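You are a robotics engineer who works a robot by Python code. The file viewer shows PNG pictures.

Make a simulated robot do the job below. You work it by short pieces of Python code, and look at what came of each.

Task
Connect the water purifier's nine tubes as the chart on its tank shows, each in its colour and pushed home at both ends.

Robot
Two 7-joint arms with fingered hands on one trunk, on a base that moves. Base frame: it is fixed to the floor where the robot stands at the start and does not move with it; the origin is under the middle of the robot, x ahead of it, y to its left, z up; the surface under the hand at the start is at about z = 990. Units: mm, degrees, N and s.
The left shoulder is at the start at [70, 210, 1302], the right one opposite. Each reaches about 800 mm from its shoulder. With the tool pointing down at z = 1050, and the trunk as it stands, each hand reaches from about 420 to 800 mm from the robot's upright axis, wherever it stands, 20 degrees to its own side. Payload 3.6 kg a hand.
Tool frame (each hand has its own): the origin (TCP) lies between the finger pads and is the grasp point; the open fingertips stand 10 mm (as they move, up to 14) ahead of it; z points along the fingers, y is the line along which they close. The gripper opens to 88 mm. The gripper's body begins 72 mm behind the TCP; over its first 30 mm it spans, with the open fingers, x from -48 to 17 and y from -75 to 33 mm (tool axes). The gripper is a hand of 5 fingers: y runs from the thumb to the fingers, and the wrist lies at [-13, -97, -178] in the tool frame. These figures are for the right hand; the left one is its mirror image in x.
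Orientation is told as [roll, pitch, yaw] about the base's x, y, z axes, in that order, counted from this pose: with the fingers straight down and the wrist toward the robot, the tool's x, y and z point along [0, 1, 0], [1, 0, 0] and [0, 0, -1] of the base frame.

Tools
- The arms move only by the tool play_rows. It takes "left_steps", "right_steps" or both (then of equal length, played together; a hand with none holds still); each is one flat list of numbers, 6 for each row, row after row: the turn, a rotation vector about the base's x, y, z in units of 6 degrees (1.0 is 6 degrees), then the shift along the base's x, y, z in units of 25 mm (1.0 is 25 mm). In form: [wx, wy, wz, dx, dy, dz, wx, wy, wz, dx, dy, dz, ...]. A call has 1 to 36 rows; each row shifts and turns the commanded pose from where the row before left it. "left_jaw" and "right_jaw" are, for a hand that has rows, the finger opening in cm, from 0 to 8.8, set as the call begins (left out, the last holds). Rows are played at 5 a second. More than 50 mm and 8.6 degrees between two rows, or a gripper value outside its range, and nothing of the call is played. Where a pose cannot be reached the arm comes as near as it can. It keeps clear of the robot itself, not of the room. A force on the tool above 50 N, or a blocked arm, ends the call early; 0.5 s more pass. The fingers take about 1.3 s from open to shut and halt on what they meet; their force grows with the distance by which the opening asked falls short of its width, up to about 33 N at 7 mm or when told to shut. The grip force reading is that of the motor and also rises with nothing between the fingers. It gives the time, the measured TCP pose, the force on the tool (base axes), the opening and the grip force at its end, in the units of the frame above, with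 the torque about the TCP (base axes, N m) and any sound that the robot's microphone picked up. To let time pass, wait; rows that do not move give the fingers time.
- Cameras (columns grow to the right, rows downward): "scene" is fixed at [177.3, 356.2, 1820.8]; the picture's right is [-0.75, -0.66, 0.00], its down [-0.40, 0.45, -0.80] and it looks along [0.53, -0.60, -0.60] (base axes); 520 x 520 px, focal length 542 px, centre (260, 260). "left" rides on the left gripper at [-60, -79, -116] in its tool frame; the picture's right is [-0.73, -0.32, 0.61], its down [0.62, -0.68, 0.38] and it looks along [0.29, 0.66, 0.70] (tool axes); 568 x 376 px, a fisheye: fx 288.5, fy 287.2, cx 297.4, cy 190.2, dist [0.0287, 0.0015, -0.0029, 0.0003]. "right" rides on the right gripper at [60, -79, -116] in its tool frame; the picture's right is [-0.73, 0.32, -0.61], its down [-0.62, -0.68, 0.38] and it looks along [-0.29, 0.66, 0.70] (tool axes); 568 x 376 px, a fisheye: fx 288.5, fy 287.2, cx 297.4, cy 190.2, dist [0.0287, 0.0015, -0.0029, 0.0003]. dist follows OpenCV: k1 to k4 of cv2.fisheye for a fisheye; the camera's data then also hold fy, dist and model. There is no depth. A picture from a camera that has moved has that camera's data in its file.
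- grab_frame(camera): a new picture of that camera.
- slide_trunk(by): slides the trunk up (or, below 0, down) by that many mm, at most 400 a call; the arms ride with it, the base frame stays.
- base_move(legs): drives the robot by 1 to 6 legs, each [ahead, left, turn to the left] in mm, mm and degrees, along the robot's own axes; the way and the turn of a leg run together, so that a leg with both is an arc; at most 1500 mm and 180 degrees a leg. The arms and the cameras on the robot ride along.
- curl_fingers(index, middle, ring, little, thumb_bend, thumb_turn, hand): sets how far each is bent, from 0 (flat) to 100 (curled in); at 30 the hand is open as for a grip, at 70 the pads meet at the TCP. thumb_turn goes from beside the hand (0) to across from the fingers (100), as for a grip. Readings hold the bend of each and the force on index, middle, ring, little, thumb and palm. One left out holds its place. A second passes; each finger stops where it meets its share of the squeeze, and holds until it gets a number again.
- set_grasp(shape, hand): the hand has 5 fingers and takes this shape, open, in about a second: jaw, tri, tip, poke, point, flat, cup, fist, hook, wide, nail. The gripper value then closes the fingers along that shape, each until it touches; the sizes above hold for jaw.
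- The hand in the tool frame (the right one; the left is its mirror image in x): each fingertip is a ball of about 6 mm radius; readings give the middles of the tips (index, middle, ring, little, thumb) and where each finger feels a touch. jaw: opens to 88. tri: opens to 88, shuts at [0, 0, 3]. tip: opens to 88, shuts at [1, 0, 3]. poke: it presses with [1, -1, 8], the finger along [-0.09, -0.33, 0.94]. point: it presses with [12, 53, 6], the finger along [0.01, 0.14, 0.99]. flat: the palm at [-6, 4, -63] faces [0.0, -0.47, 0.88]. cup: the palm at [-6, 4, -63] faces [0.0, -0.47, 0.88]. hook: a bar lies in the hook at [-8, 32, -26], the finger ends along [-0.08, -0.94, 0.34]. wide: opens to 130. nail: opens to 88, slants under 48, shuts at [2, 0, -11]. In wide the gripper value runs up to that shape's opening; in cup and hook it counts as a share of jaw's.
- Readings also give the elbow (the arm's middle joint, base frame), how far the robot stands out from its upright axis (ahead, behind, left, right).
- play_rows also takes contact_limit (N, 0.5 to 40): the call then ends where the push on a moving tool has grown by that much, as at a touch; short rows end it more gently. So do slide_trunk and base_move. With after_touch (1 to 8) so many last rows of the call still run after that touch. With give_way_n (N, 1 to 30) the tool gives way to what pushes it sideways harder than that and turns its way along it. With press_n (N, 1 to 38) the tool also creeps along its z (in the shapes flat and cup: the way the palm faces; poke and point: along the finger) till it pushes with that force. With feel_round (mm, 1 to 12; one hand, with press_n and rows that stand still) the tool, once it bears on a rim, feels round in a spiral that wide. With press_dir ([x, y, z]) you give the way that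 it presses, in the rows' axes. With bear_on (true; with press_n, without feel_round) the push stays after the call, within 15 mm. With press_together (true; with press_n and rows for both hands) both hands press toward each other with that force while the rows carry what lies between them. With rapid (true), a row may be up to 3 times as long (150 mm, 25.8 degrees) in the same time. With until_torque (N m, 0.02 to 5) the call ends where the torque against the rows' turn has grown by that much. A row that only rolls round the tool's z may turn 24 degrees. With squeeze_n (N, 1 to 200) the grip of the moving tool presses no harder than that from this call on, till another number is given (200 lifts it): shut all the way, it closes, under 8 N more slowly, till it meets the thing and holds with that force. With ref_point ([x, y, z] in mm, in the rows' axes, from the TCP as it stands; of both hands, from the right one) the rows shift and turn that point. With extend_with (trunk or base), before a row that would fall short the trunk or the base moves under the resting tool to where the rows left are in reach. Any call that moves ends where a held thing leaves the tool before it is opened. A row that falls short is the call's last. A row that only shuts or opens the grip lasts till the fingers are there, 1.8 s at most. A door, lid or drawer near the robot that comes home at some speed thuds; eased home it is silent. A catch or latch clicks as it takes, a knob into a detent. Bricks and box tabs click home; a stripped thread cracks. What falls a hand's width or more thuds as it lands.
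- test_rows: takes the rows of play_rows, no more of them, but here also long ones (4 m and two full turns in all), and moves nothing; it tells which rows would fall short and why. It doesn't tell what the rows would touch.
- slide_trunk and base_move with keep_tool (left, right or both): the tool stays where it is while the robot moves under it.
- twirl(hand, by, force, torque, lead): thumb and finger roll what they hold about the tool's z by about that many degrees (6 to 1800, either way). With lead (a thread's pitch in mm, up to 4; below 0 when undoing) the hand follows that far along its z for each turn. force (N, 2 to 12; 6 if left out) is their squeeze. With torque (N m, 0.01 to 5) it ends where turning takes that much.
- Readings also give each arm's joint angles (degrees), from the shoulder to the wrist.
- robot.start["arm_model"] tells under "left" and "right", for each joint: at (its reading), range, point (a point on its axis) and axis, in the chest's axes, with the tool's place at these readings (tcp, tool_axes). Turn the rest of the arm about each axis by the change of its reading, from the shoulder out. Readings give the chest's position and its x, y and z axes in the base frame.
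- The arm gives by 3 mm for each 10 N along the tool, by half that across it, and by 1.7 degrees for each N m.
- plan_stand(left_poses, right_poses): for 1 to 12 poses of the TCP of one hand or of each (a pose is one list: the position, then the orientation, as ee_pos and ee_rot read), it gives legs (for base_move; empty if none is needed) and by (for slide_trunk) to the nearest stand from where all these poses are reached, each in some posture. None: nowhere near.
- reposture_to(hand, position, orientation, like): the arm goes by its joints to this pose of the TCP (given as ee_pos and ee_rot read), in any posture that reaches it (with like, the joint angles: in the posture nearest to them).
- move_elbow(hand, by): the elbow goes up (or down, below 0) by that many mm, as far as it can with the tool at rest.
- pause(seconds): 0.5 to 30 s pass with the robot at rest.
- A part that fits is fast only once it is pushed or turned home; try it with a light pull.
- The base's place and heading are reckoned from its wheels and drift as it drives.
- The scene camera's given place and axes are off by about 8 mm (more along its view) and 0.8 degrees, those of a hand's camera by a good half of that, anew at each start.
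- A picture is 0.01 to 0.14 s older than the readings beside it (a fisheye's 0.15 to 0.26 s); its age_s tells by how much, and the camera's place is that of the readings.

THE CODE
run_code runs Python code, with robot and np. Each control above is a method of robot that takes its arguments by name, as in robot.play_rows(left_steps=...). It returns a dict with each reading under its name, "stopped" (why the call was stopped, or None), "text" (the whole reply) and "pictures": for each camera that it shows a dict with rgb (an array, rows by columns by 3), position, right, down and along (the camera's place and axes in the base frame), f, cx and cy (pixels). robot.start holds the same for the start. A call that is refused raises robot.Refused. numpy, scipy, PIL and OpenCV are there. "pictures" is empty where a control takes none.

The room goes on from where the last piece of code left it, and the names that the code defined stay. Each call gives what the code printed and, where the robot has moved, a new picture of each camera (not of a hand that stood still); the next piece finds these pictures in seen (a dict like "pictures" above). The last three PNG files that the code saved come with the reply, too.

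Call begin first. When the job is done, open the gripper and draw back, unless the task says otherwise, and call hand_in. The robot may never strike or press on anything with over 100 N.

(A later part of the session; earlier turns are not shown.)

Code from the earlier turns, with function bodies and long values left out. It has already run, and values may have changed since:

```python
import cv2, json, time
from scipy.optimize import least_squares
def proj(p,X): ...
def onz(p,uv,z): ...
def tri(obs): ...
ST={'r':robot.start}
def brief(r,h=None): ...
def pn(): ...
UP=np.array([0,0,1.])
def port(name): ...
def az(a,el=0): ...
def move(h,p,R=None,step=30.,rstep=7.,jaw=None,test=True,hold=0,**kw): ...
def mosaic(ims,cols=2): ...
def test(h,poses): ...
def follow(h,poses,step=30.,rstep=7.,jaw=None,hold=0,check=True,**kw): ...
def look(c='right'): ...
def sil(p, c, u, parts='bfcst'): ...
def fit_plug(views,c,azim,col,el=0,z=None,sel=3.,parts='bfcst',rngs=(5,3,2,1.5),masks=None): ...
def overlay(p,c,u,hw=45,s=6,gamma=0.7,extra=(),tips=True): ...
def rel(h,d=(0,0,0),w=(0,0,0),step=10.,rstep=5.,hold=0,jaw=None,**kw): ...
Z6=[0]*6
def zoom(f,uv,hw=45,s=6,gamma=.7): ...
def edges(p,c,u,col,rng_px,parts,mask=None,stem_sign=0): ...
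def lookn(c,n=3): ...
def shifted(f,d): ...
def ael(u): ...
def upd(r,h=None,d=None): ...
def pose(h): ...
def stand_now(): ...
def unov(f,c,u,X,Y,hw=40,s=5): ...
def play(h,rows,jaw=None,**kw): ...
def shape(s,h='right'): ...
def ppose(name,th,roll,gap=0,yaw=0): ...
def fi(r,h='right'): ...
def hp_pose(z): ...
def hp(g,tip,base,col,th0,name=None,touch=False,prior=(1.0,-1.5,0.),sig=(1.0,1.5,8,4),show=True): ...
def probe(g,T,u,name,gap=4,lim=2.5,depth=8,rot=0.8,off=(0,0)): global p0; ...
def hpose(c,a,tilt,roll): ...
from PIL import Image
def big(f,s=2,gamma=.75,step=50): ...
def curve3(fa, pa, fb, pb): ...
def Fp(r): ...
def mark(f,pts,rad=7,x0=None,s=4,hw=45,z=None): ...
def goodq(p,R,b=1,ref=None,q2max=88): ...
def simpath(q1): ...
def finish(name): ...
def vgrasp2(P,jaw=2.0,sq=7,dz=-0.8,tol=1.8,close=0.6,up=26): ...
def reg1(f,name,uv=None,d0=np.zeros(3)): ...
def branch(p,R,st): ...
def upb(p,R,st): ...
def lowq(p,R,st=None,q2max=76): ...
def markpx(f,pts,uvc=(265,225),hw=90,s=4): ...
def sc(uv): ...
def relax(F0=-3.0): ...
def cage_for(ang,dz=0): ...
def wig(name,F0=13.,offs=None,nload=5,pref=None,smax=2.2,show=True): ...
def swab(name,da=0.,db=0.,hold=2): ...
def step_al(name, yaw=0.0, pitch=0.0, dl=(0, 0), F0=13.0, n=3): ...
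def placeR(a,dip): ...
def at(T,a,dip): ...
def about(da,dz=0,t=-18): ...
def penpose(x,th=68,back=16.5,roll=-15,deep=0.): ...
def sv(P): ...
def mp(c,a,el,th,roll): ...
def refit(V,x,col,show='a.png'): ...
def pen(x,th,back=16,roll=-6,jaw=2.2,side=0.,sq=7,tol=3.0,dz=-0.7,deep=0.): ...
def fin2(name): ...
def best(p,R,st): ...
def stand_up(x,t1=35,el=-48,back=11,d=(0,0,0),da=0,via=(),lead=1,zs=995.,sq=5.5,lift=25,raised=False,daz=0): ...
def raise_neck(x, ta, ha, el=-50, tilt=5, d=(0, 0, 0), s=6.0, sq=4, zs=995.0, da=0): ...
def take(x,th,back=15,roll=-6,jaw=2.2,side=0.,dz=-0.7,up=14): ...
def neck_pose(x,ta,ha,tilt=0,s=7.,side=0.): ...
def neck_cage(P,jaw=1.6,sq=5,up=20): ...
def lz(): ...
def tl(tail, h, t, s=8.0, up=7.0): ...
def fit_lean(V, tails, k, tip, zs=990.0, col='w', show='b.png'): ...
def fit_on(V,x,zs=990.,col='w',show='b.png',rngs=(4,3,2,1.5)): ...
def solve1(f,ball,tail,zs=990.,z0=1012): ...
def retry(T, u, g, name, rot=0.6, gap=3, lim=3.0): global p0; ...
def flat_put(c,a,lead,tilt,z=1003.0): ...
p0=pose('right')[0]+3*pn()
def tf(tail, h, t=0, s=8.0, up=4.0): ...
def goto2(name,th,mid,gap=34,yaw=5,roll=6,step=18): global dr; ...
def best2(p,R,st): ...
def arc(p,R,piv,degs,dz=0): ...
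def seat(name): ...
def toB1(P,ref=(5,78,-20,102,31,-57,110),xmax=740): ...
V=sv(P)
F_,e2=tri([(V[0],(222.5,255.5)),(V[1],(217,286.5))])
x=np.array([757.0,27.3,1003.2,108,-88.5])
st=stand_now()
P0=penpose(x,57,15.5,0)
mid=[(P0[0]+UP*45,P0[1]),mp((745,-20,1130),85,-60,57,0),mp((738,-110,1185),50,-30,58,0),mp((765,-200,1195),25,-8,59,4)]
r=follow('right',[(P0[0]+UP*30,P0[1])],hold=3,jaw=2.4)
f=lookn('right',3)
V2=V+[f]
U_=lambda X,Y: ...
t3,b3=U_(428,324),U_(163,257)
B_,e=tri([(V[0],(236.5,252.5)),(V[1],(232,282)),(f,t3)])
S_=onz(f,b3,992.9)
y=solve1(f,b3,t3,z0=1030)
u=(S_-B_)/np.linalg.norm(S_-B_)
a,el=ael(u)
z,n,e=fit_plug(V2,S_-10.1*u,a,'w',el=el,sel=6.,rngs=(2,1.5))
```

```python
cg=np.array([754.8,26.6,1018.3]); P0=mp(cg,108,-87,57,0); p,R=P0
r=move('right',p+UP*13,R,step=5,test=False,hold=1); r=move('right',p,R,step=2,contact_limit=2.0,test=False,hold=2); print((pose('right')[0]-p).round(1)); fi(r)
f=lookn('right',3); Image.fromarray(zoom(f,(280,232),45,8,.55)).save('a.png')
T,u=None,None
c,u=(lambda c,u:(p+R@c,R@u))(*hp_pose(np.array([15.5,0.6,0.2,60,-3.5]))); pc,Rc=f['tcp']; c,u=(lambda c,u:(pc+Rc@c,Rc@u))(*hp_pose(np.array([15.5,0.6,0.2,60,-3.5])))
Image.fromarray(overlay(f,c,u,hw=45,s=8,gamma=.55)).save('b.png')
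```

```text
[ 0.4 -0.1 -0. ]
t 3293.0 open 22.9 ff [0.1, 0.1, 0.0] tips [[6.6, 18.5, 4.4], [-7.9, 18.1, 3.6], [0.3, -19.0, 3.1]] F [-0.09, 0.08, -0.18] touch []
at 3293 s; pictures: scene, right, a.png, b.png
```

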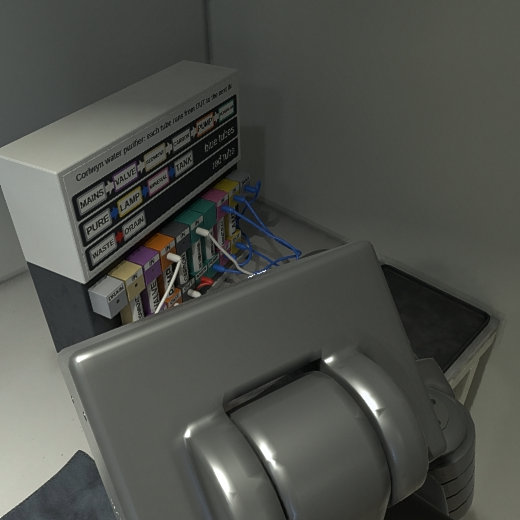

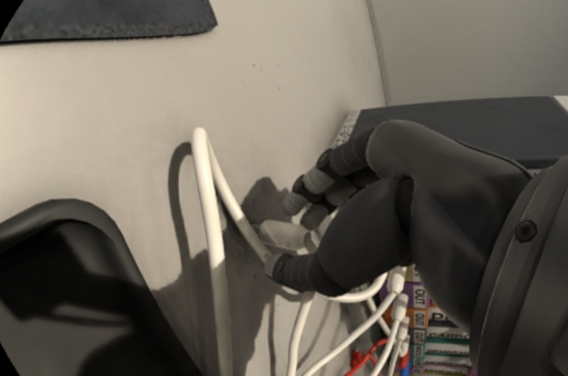

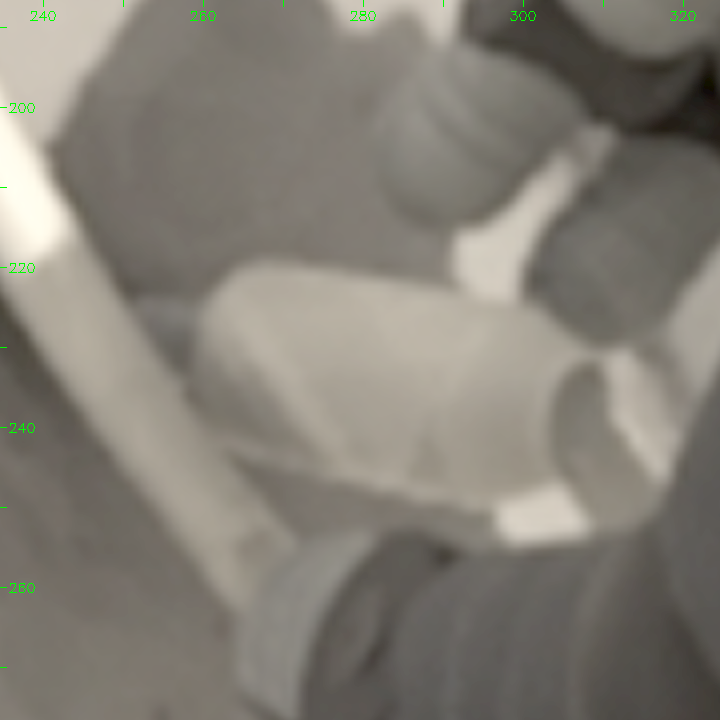

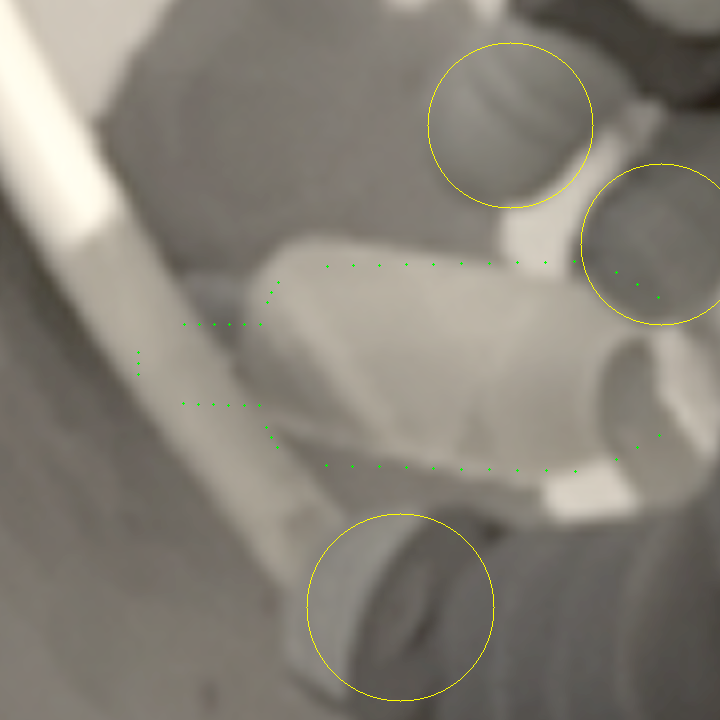

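```python
r=play('right',[Z6]*7,jaw=0.5,squeeze_n=7); fi(r); f1=look()
r=rel('right',(0,0,14),step=4,hold=2); fi(r); f2=look()
Image.fromarray(mosaic([zoom(f,(280,232),45,7,.55) for f in (f1,f2)],2)).save('a.png')
```

```text
t 3295.2 open 7.9 ff [3.2, 1.6, 4.7] tips [[8.2, 9.5, 4.3], [-7.1, 7.6, 3.2], [0.2, -11.5, 2.1]] F [-0.23, -0.14, 0.04] touch [[6.1, 7.3, 3.9], [-4.9, 5.1, 2.3], [0.9, -6.3, 2.2]] 
t 3296.5 open 7.9 ff [3.1, 1.6, 4.9] tips [[8.2, 9.5, 4.3], [-7.1, 7.6, 3.2], [0.2, -11.5, 2.1]] F [-0.37, -0.25, -0.33] touch [[6.8, 7.0, 4.0], [-3.5, 5.1, 2.2], [1.0, -5.8, 2.1]]
at 3297 s; pictures: scene, right, a.png
```

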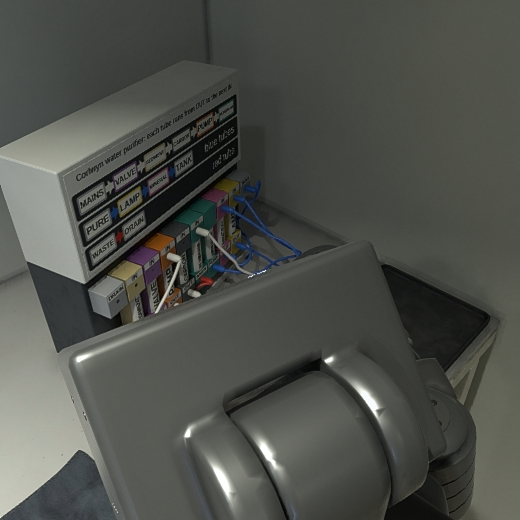

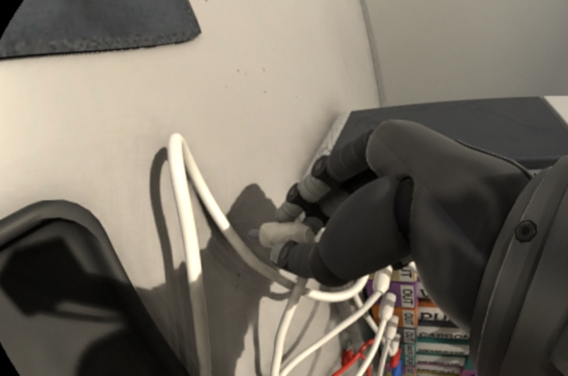

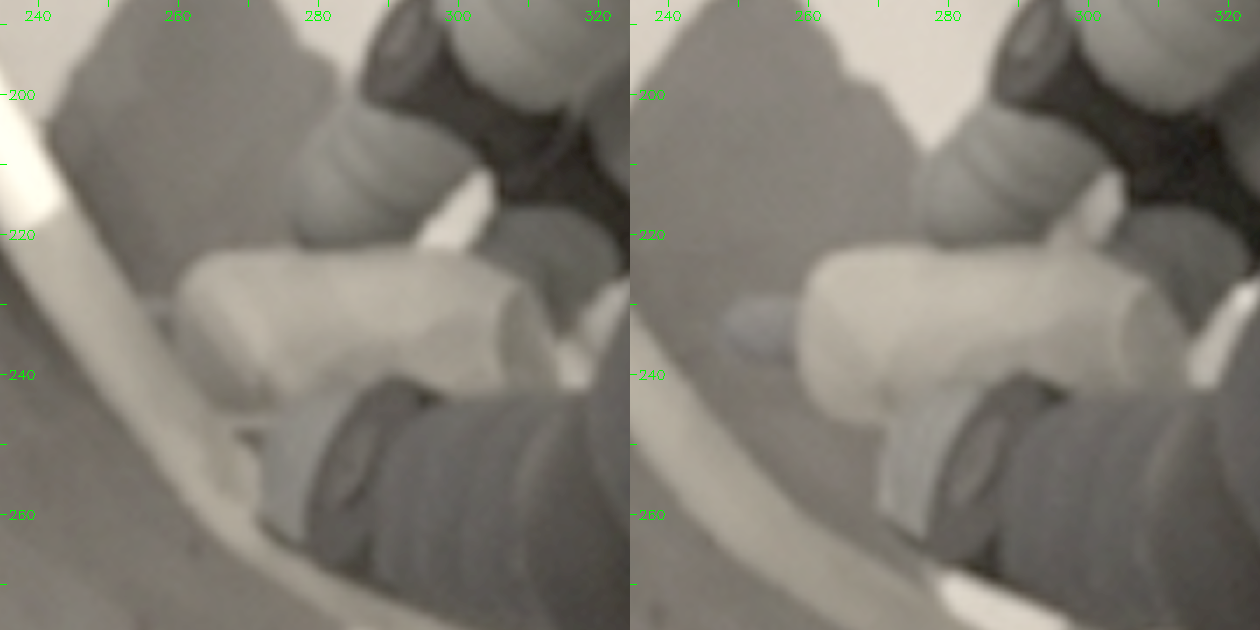

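```python
p,R=pose('right'); mid[0]=(p+UP*35,R)
r=follow('right',mid[:2],step=16,hold=1); fi(r)
r=follow('right',mid[2:],step=16,hold=1); fi(r); brief(r,'right')
if r['right_joint angles'][6]>155: r=upd(robot.move_elbow(hand='right',by=-75)); brief(r,'right')
g=goto2('U4',63,[],gap=50)
Image.fromarray(big(g)).save('b.png'); Image.fromarray(cv2.resize(lookn('left',3)['rgb'][130:376,280:568],None,fx=3,fy=3,interpolation=cv2.INTER_CUBIC)).save('c.png')
```

```text
t 3298.9 open 7.8 ff [3.1, 1.6, 4.4] tips [[8.2, 9.5, 4.3], [-7.1, 7.6, 3.2], [0.2, -11.5, 2.1]] F [0.3, -0.3, 0.1] touch [[6.3, 6.8, 4.2], [-4.4, 4.6, 2.0], [0.4, -6.2, 1.9]] 
t 3302.9 open 7.8 ff [3.2, 1.7, 4.4] tips [[8.2, 9.5, 4.3], [-7.1, 7.6, 3.2], [0.2, -11.5, 2.1]] F [1.2, 0.7, -0.7] touch [[5.6, 6.9, 4.0], [-4.3, 5.5, 2.6], [0.9, -5.5, 2.3]] 
right pos [744.3, -220.5, 1195.6] rot [51.1, 3.9, -67.9] F [1.2, 0.7, -0.7] open 7.8 grip 4.7 q [72.1, 84.1, -86.0, 104.9, 30.0, -41.3, 138.3] elbow [295.9, -258.0, 1373.8]
stopped None base [181.4, 256.2, -1.8] out [596.0, 267.0, 560.0, 573.0] chest [186.6, 254.2, 1390.4]
t 3304.5 open 7.4 ff [3.0, 2.1, 4.5] tips [[8.2, 9.5, 4.3], [-7.1, 7.6, 3.2], [0.2, -11.5, 2.1]] F [0.46, -0.17, -0.55] touch [[6.2, 6.0, 4.1], [-4.5, 4.9, 2.2], [-0.4, -5.9, 2.4]] 
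right pos [797.9, -248.2, 1192.0] rot [63.1, 6.1, -84.0] F [0.0, 0.2, 0.5] open 7.4 grip 5.0 q [71.6, 73.0, -88.5, 94.0, 13.1, -49.5, 167.9] elbow [351.6, -245.7, 1352.9]
stopped None base [181.4, 256.2, -1.8] out [647.0, 267.0, 560.0, 556.0] chest [185.4, 253.1, 1390.8]
register: too few 1
hole px [208.8 240.5]
at 3305 s; pictures: scene, right, a.png, b.png, c.png
```

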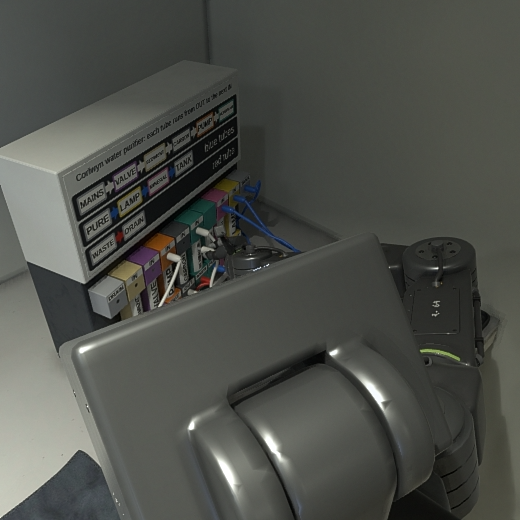

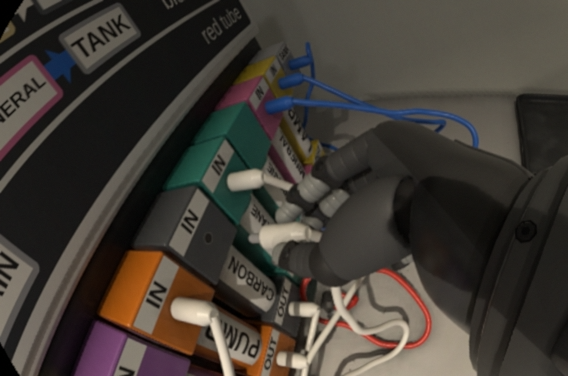

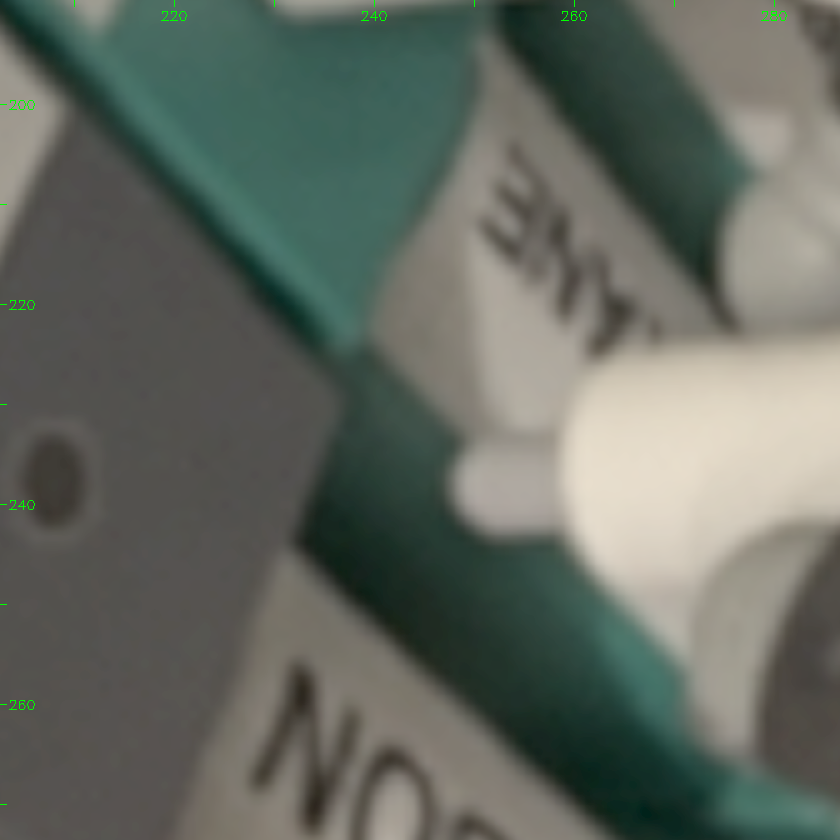

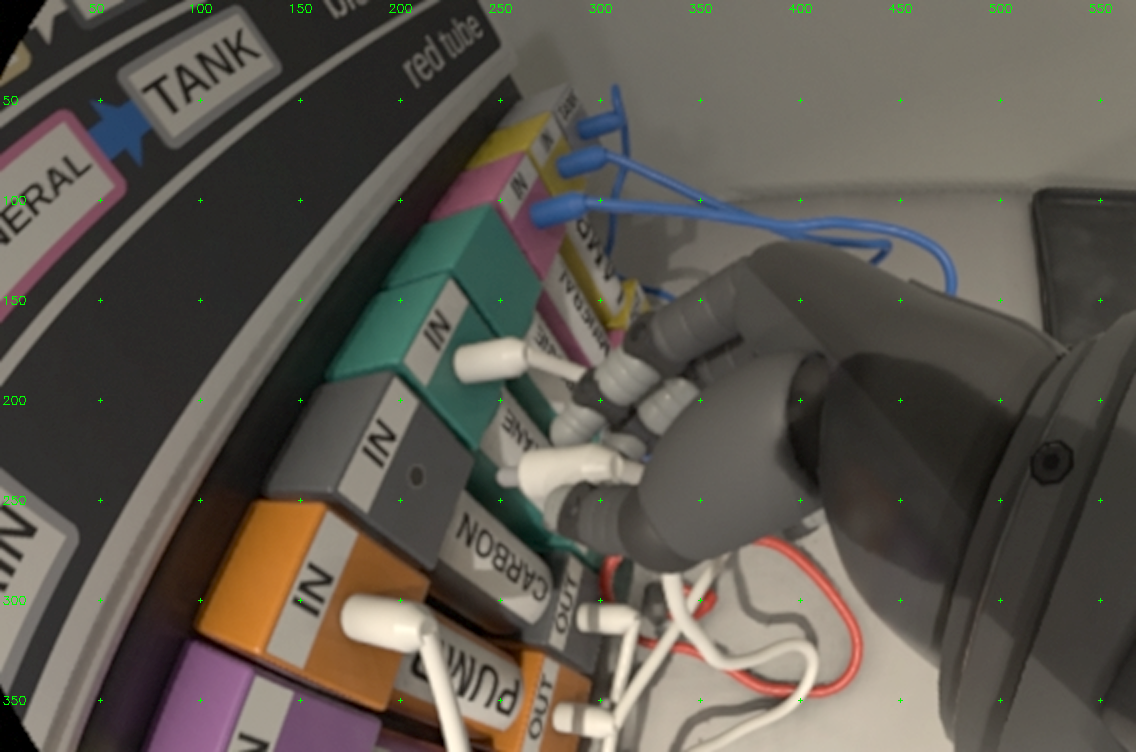

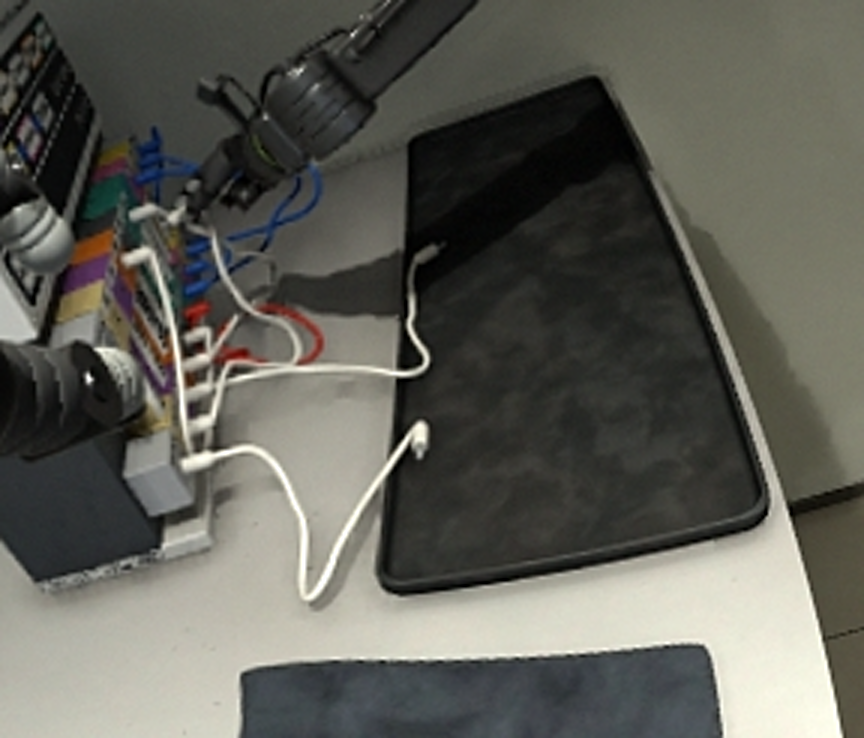

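```python
r=upd(robot.move_elbow(hand='right',by=-75)); brief(r,'right')
r=follow('right',[ppose('U4',65,6,30,5)],step=10,hold=3); fi(r); brief(r,'right')
f=lookn('right',3); Image.fromarray(zoom(f,(245,232),42,10,.65)).save('a.png')
```

```text
right pos [797.2, -250.5, 1191.2] rot [63.0, 6.2, -83.8] F [-0.8, -0.2, -0.1] open 6.5 grip 4.9 q [32.8, 65.5, -36.2, 94.0, 12.0, -53.2, 146.9] elbow [335.7, -233.2, 1278.9]
stopped None base [181.4, 256.2, -1.8] out [649.0, 267.0, 560.0, 553.0] chest [186.2, 254.6, 1387.1]
t 3307.4 open 6.5 ff [2.9, 2.0, 4.6] tips [[8.2, 9.5, 4.3], [-7.1, 7.6, 3.2], [0.2, -11.5, 2.1]] F [0.27, -0.04, -0.15] touch [[5.6, 5.4, 4.6], [-4.7, 4.6, 2.3], [0.2, -6.5, 2.5]] 
right pos [817.1, -242.6, 1189.9] rot [64.9, 5.9, -84.2] F [-1.4, 0.2, -0.9] open 6.5 grip 4.7 q [34.9, 60.7, -36.3, 90.0, 8.2, -52.5, 146.8] elbow [353.9, -219.1, 1267.9]
stopped None base [181.4, 256.2, -1.8] out [668.0, 267.0, 560.0, 541.0] chest [186.1, 254.7, 1387.1]
at 3307 s; pictures: scene, right, a.png
```

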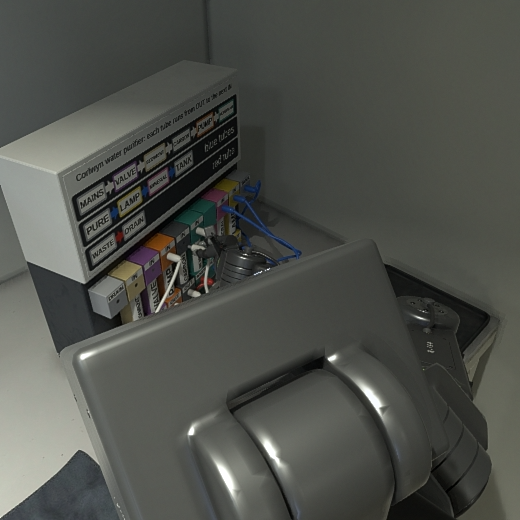

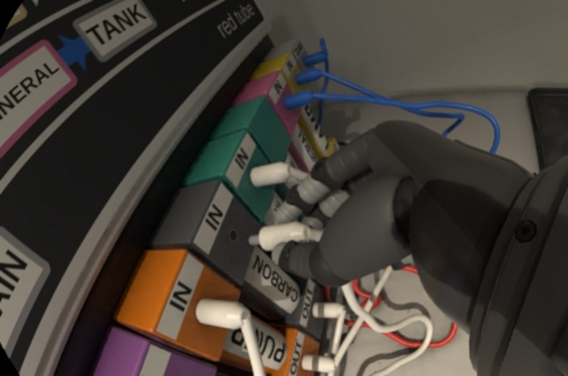

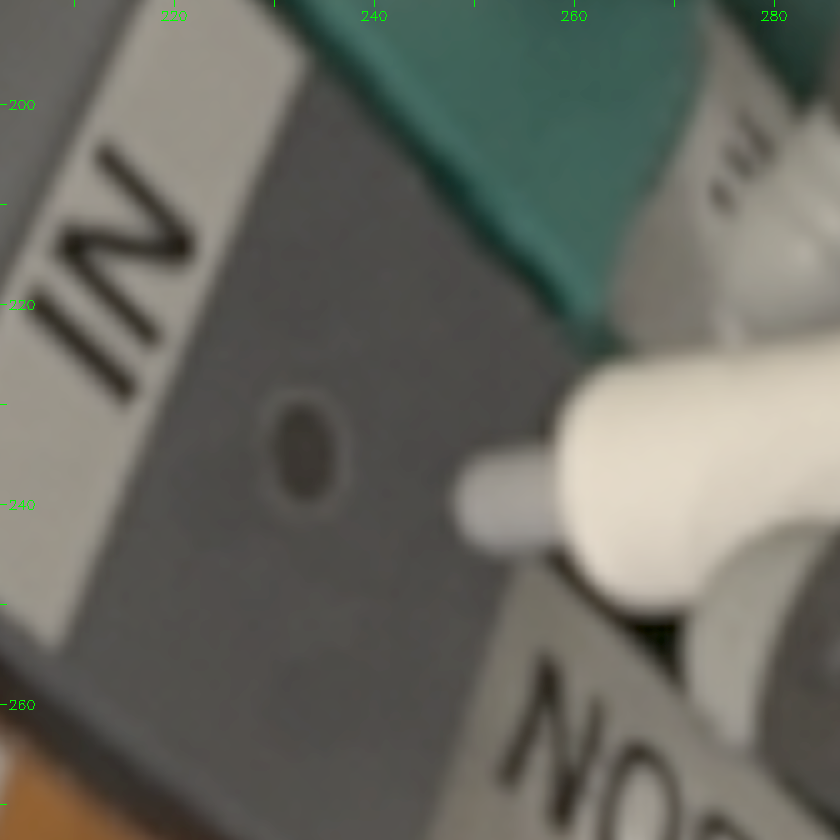

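```python
import time,inspect
f=lookn('right',3)
print(pose('right'), ST['r']['right_finger forces'] if 'r' in ST else None)
Image.fromarray(f['rgb']).save('c.png')
Image.fromarray(zoom(f,(250,234),36,11,.65)).save('a.png')
print(proj(f,port('U4')), proj(f,port('U3')), proj(f,port('U5')))
```

```text
(array([ 837.  , -220.05, 1189.95]), array([[ 0.43,  0.13,  0.89],
       [-0.04, -0.99,  0.16],
       [ 0.9 , -0.1 , -0.42]])) [2.9, 2.0, 0.0, 0.0, 4.6, 0.0]
[[232.71 238.94]] [[205.25 314.88]] [[255.5  180.18]]
at 3307 s; pictures: c.png, a.png
```

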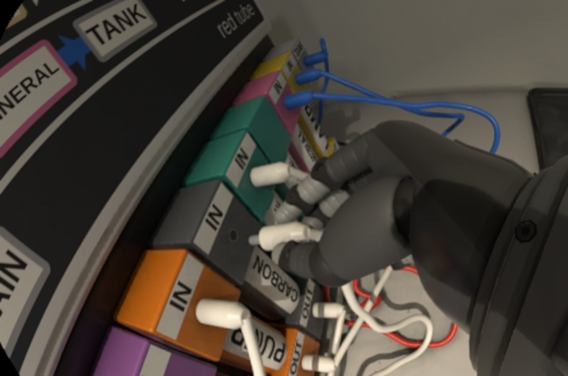

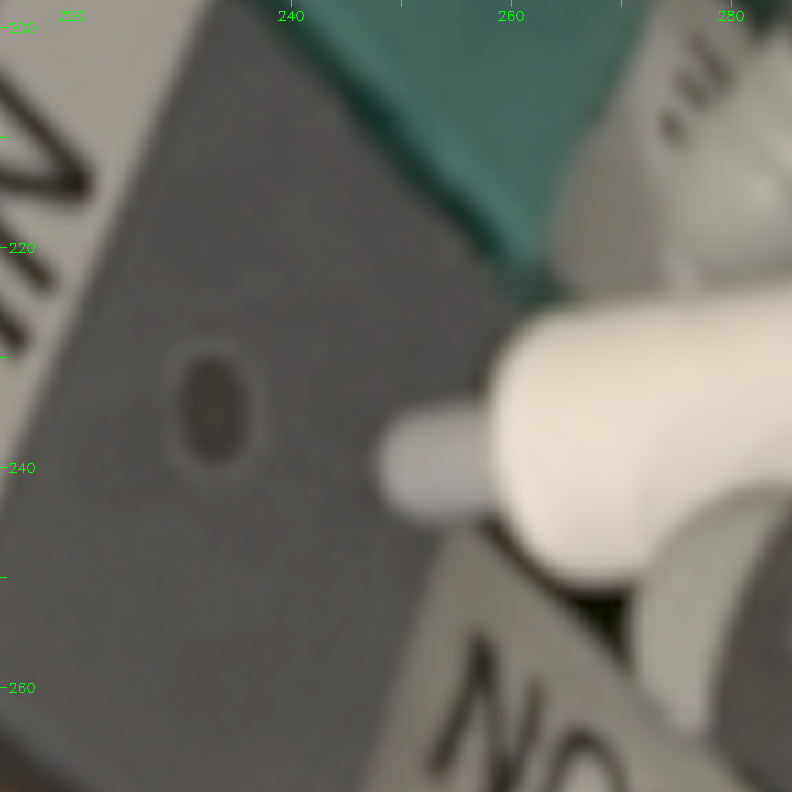

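```python
def reg2(f,holes,plugs,d0=np.zeros(3),show=True,rps=(4,2.5,1.5)):
    d0=np.array(d0,float)[:3]; d=d0.copy()
    S=lambda y:shifted(f,np.r_[y,0,0,0])
    H=lambda y:np.concatenate([(proj(S(y),port(n))[0]-np.array(uv))/0.2 for n,uv in holes.items()])
    d=least_squares(lambda y:np.r_[H(y),(y-d0)/2.5],d).x
    for rp in rps:
        g=S(d); E={n:[e for e in edges(g,port(n),pn(),c,rp,'b')] for n,c in plugs.items()}
        def res(y):
            g=S(y); o=list(H(y))+list((y-d0)/3)
            for n in E:
                uv=proj(g,sil(g,port(n),pn(),'b')[0]); o+=[w*(uv[i]-m)@nn/0.9 for i,m,nn,w in E[n]]
            return np.array(o)
        s=least_squares(res,d,loss='soft_l1'); d=s.x
    print('reg2',d.round(2),'cost',round(s.cost,1),{n:len(E[n]) for n in E})
    g=S(d)
    if show:
        ims=[overlay(g,port(n),pn(),hw=36,s=6,tips=False) for n in plugs]
        Image.fromarray(mosaic(ims,len(ims))).save('c.png')
    return g,np.r_[d,0,0,0]
g,d=reg2(f,{'U4':(232.9,234.7)},{'U3':'w','U5':'w'})
g1,d1=reg1(f,'U4',np.array([232.9,234.7]),np.zeros(3))
T,u=hp(g,np.array([247.9,239.9]),np.array([258.3,238.8]),'w',66,'U4',prior=(0.6,0.2,-3.5),sig=(0.9,1.0,7,5))
```

```text
reg2 [ 0.09  1.9  -1.46] cost 3.2 {'U3': 20, 'U5': 20}
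reg1 [-0.22  2.23 -1.37]
front,ey,ev,th,yaw [17.4  0.5  0.3 68.9 -3.4] cost 0.6 nE 0 apex [247.9 239.9] base [258.4 238.8]
tip rel port (n,r,up): [-11.28  -2.14  -3.16] axis az/el err [-1.3 -3.6]
at 3307 s; pictures: c.png, b.png
```

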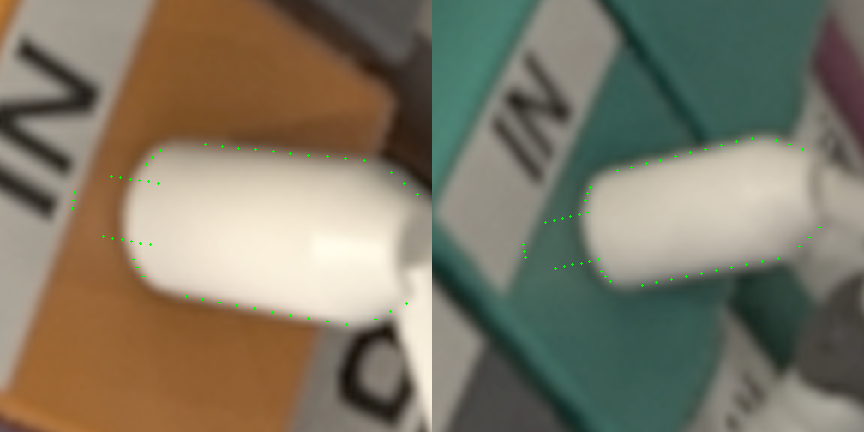

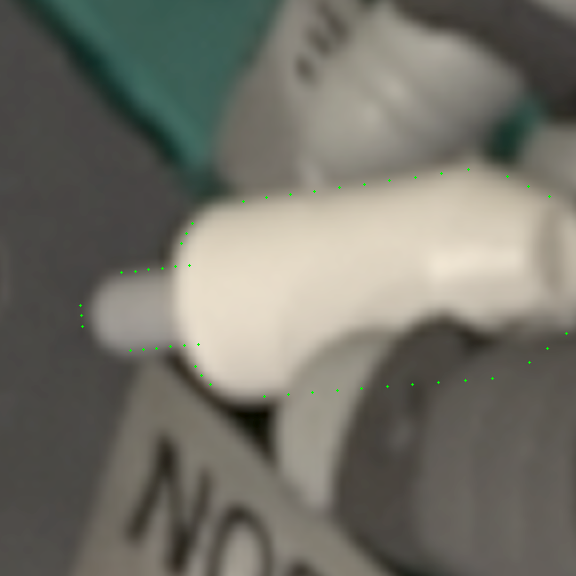

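```python
dr=d.copy()
g2=probe(g,T,u,'U4',rot=0.8,gap=4,lim=3.0)
p,R=pose('right'); print('depth',(p-p0)@pn())
```

```text
adv 7.2 F(n,r,z) [-0.7 -0.7 -0.6] ff [4.8, 2.6, 0.1, 0.0, 6.8, 0.0] stop 
t 3311.3 open 8.5 ff [4.8, 2.6, 6.8] tips [[7.0, 8.8, 2.4], [-7.1, 7.6, 3.2], [0.2, -11.5, 2.1]] F [-0.8, 0.6, -0.6] touch [[6.0, 6.5, 4.4], [-4.6, 5.3, 0.4], [0.7, -7.4, 1.0]] stopped in row 12 (right 
register: too few 0
hole px [258.7 238.5]
depth 7.2213653392410935
at 3311 s; pictures: scene, right, a.png
```

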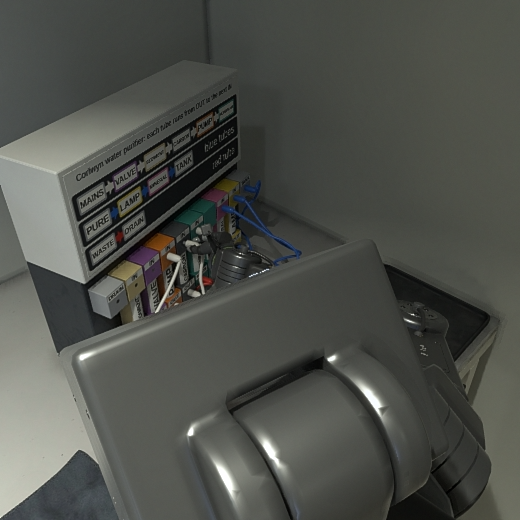

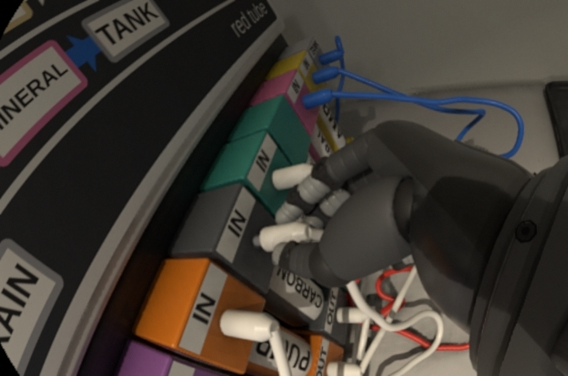

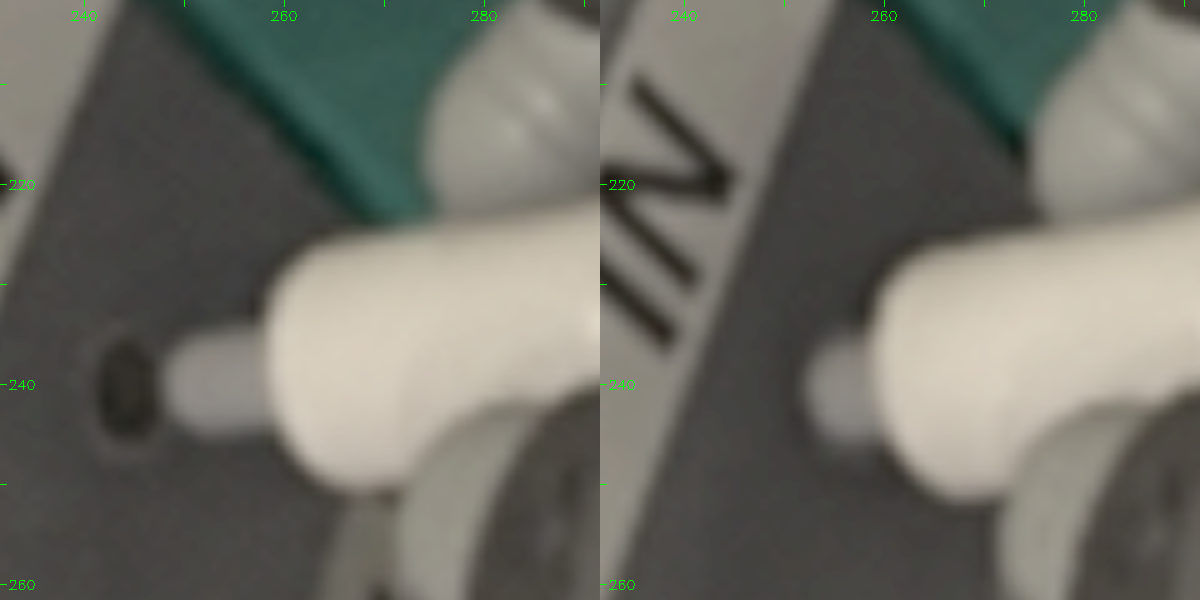

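```python
r=rel('right',pn()*1.2,step=2,hold=1); fi(r)
ok=seat('U4'); print(ok)
```

```text
t 3312.3 open 8.4 ff [3.6, 1.9, 5.4] tips [[7.9, 9.8, 3.0], [-7.1, 7.6, 3.2], [0.2, -11.5, 2.1]] F [-3.1, 0.5, -0.3] touch [[5.7, 6.3, 3.4], [-4.0, 4.9, 1.9], [0.8, -6.2, 2.0]] 
t 3313.3 open 6.0 ff [8.9, 5.2, 11.5] tips [[6.5, 8.2, 2.9], [-7.9, 5.4, 2.5], [0.0, -10.0, 2.5]] F [-2.58, 0.29, -0.2] touch [[5.6, 5.8, 4.1], [-4.8, 5.5, 1.9], [0.4, -6.9, 2.2]] 
(0, 0) n,a,b [1.3 0.1 0.4] F [-4.4 -0.7 -0. ] ff [9.3, 5.4, 11.9] op 6.0
(0, 0) n,a,b [ 3.4  0.1 -0.3] F [-5.6  0.1  0.2] ff [9.7, 5.7, 11.6] op 6.1
(0, 0) n,a,b [ 5.   0.6 -0. ] F [-7.4 -0.5  0.5] ff [9.8, 5.9, 12.2] op 6.1
NO SNAP U4 t 3316.1
(0, 0) n,a,b [6.5 0.5 0.1] F [-11.   -0.5  -1. ] ff [9.5, 7.2, 13.2] op 6.4
(0, 0) n,a,b [7.9 0.2 0. ] F [-13.   -0.7  -1.8] ff [9.6, 8.1, 13.6] op 6.4
(0, 0) n,a,b [5.3 0.1 0.6] F [-14.1  -0.1  -1.2] ff [9.9, 7.9, 13.7] op 6.5
(0, 0) n,a,b [5.6 0.4 0.2] F [-15.    0.3  -1.5] ff [10.2, 8.0, 13.5] op 6.4
(1, 0) n,a,b [5.7 0.9 0.1] F [-14.8  -0.4  -1.2] ff [9.6, 7.5, 13.4] op 5.5
HEARD snap
(-1, 0) n,a,b [ 6.6 -0.3 -0.1] F [-12.1   0.5  -1.3] ff [10.2, 7.2, 12.7] op 5.3
SEATED U4 t 3320.8
final [-11.8   0.1  -2.2] [10.8, 7.6, 0.0, 0.0, 13.4, 0.0]
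final [-14.3   0.   -2.1] [10.4, 7.8, 0.0, 0.0, 13.8, 0.0]
eased [ 1.2  2.7 -1.5]
register: too few 0
True
at 3330 s; pictures: scene, right, a.png, b.png
```

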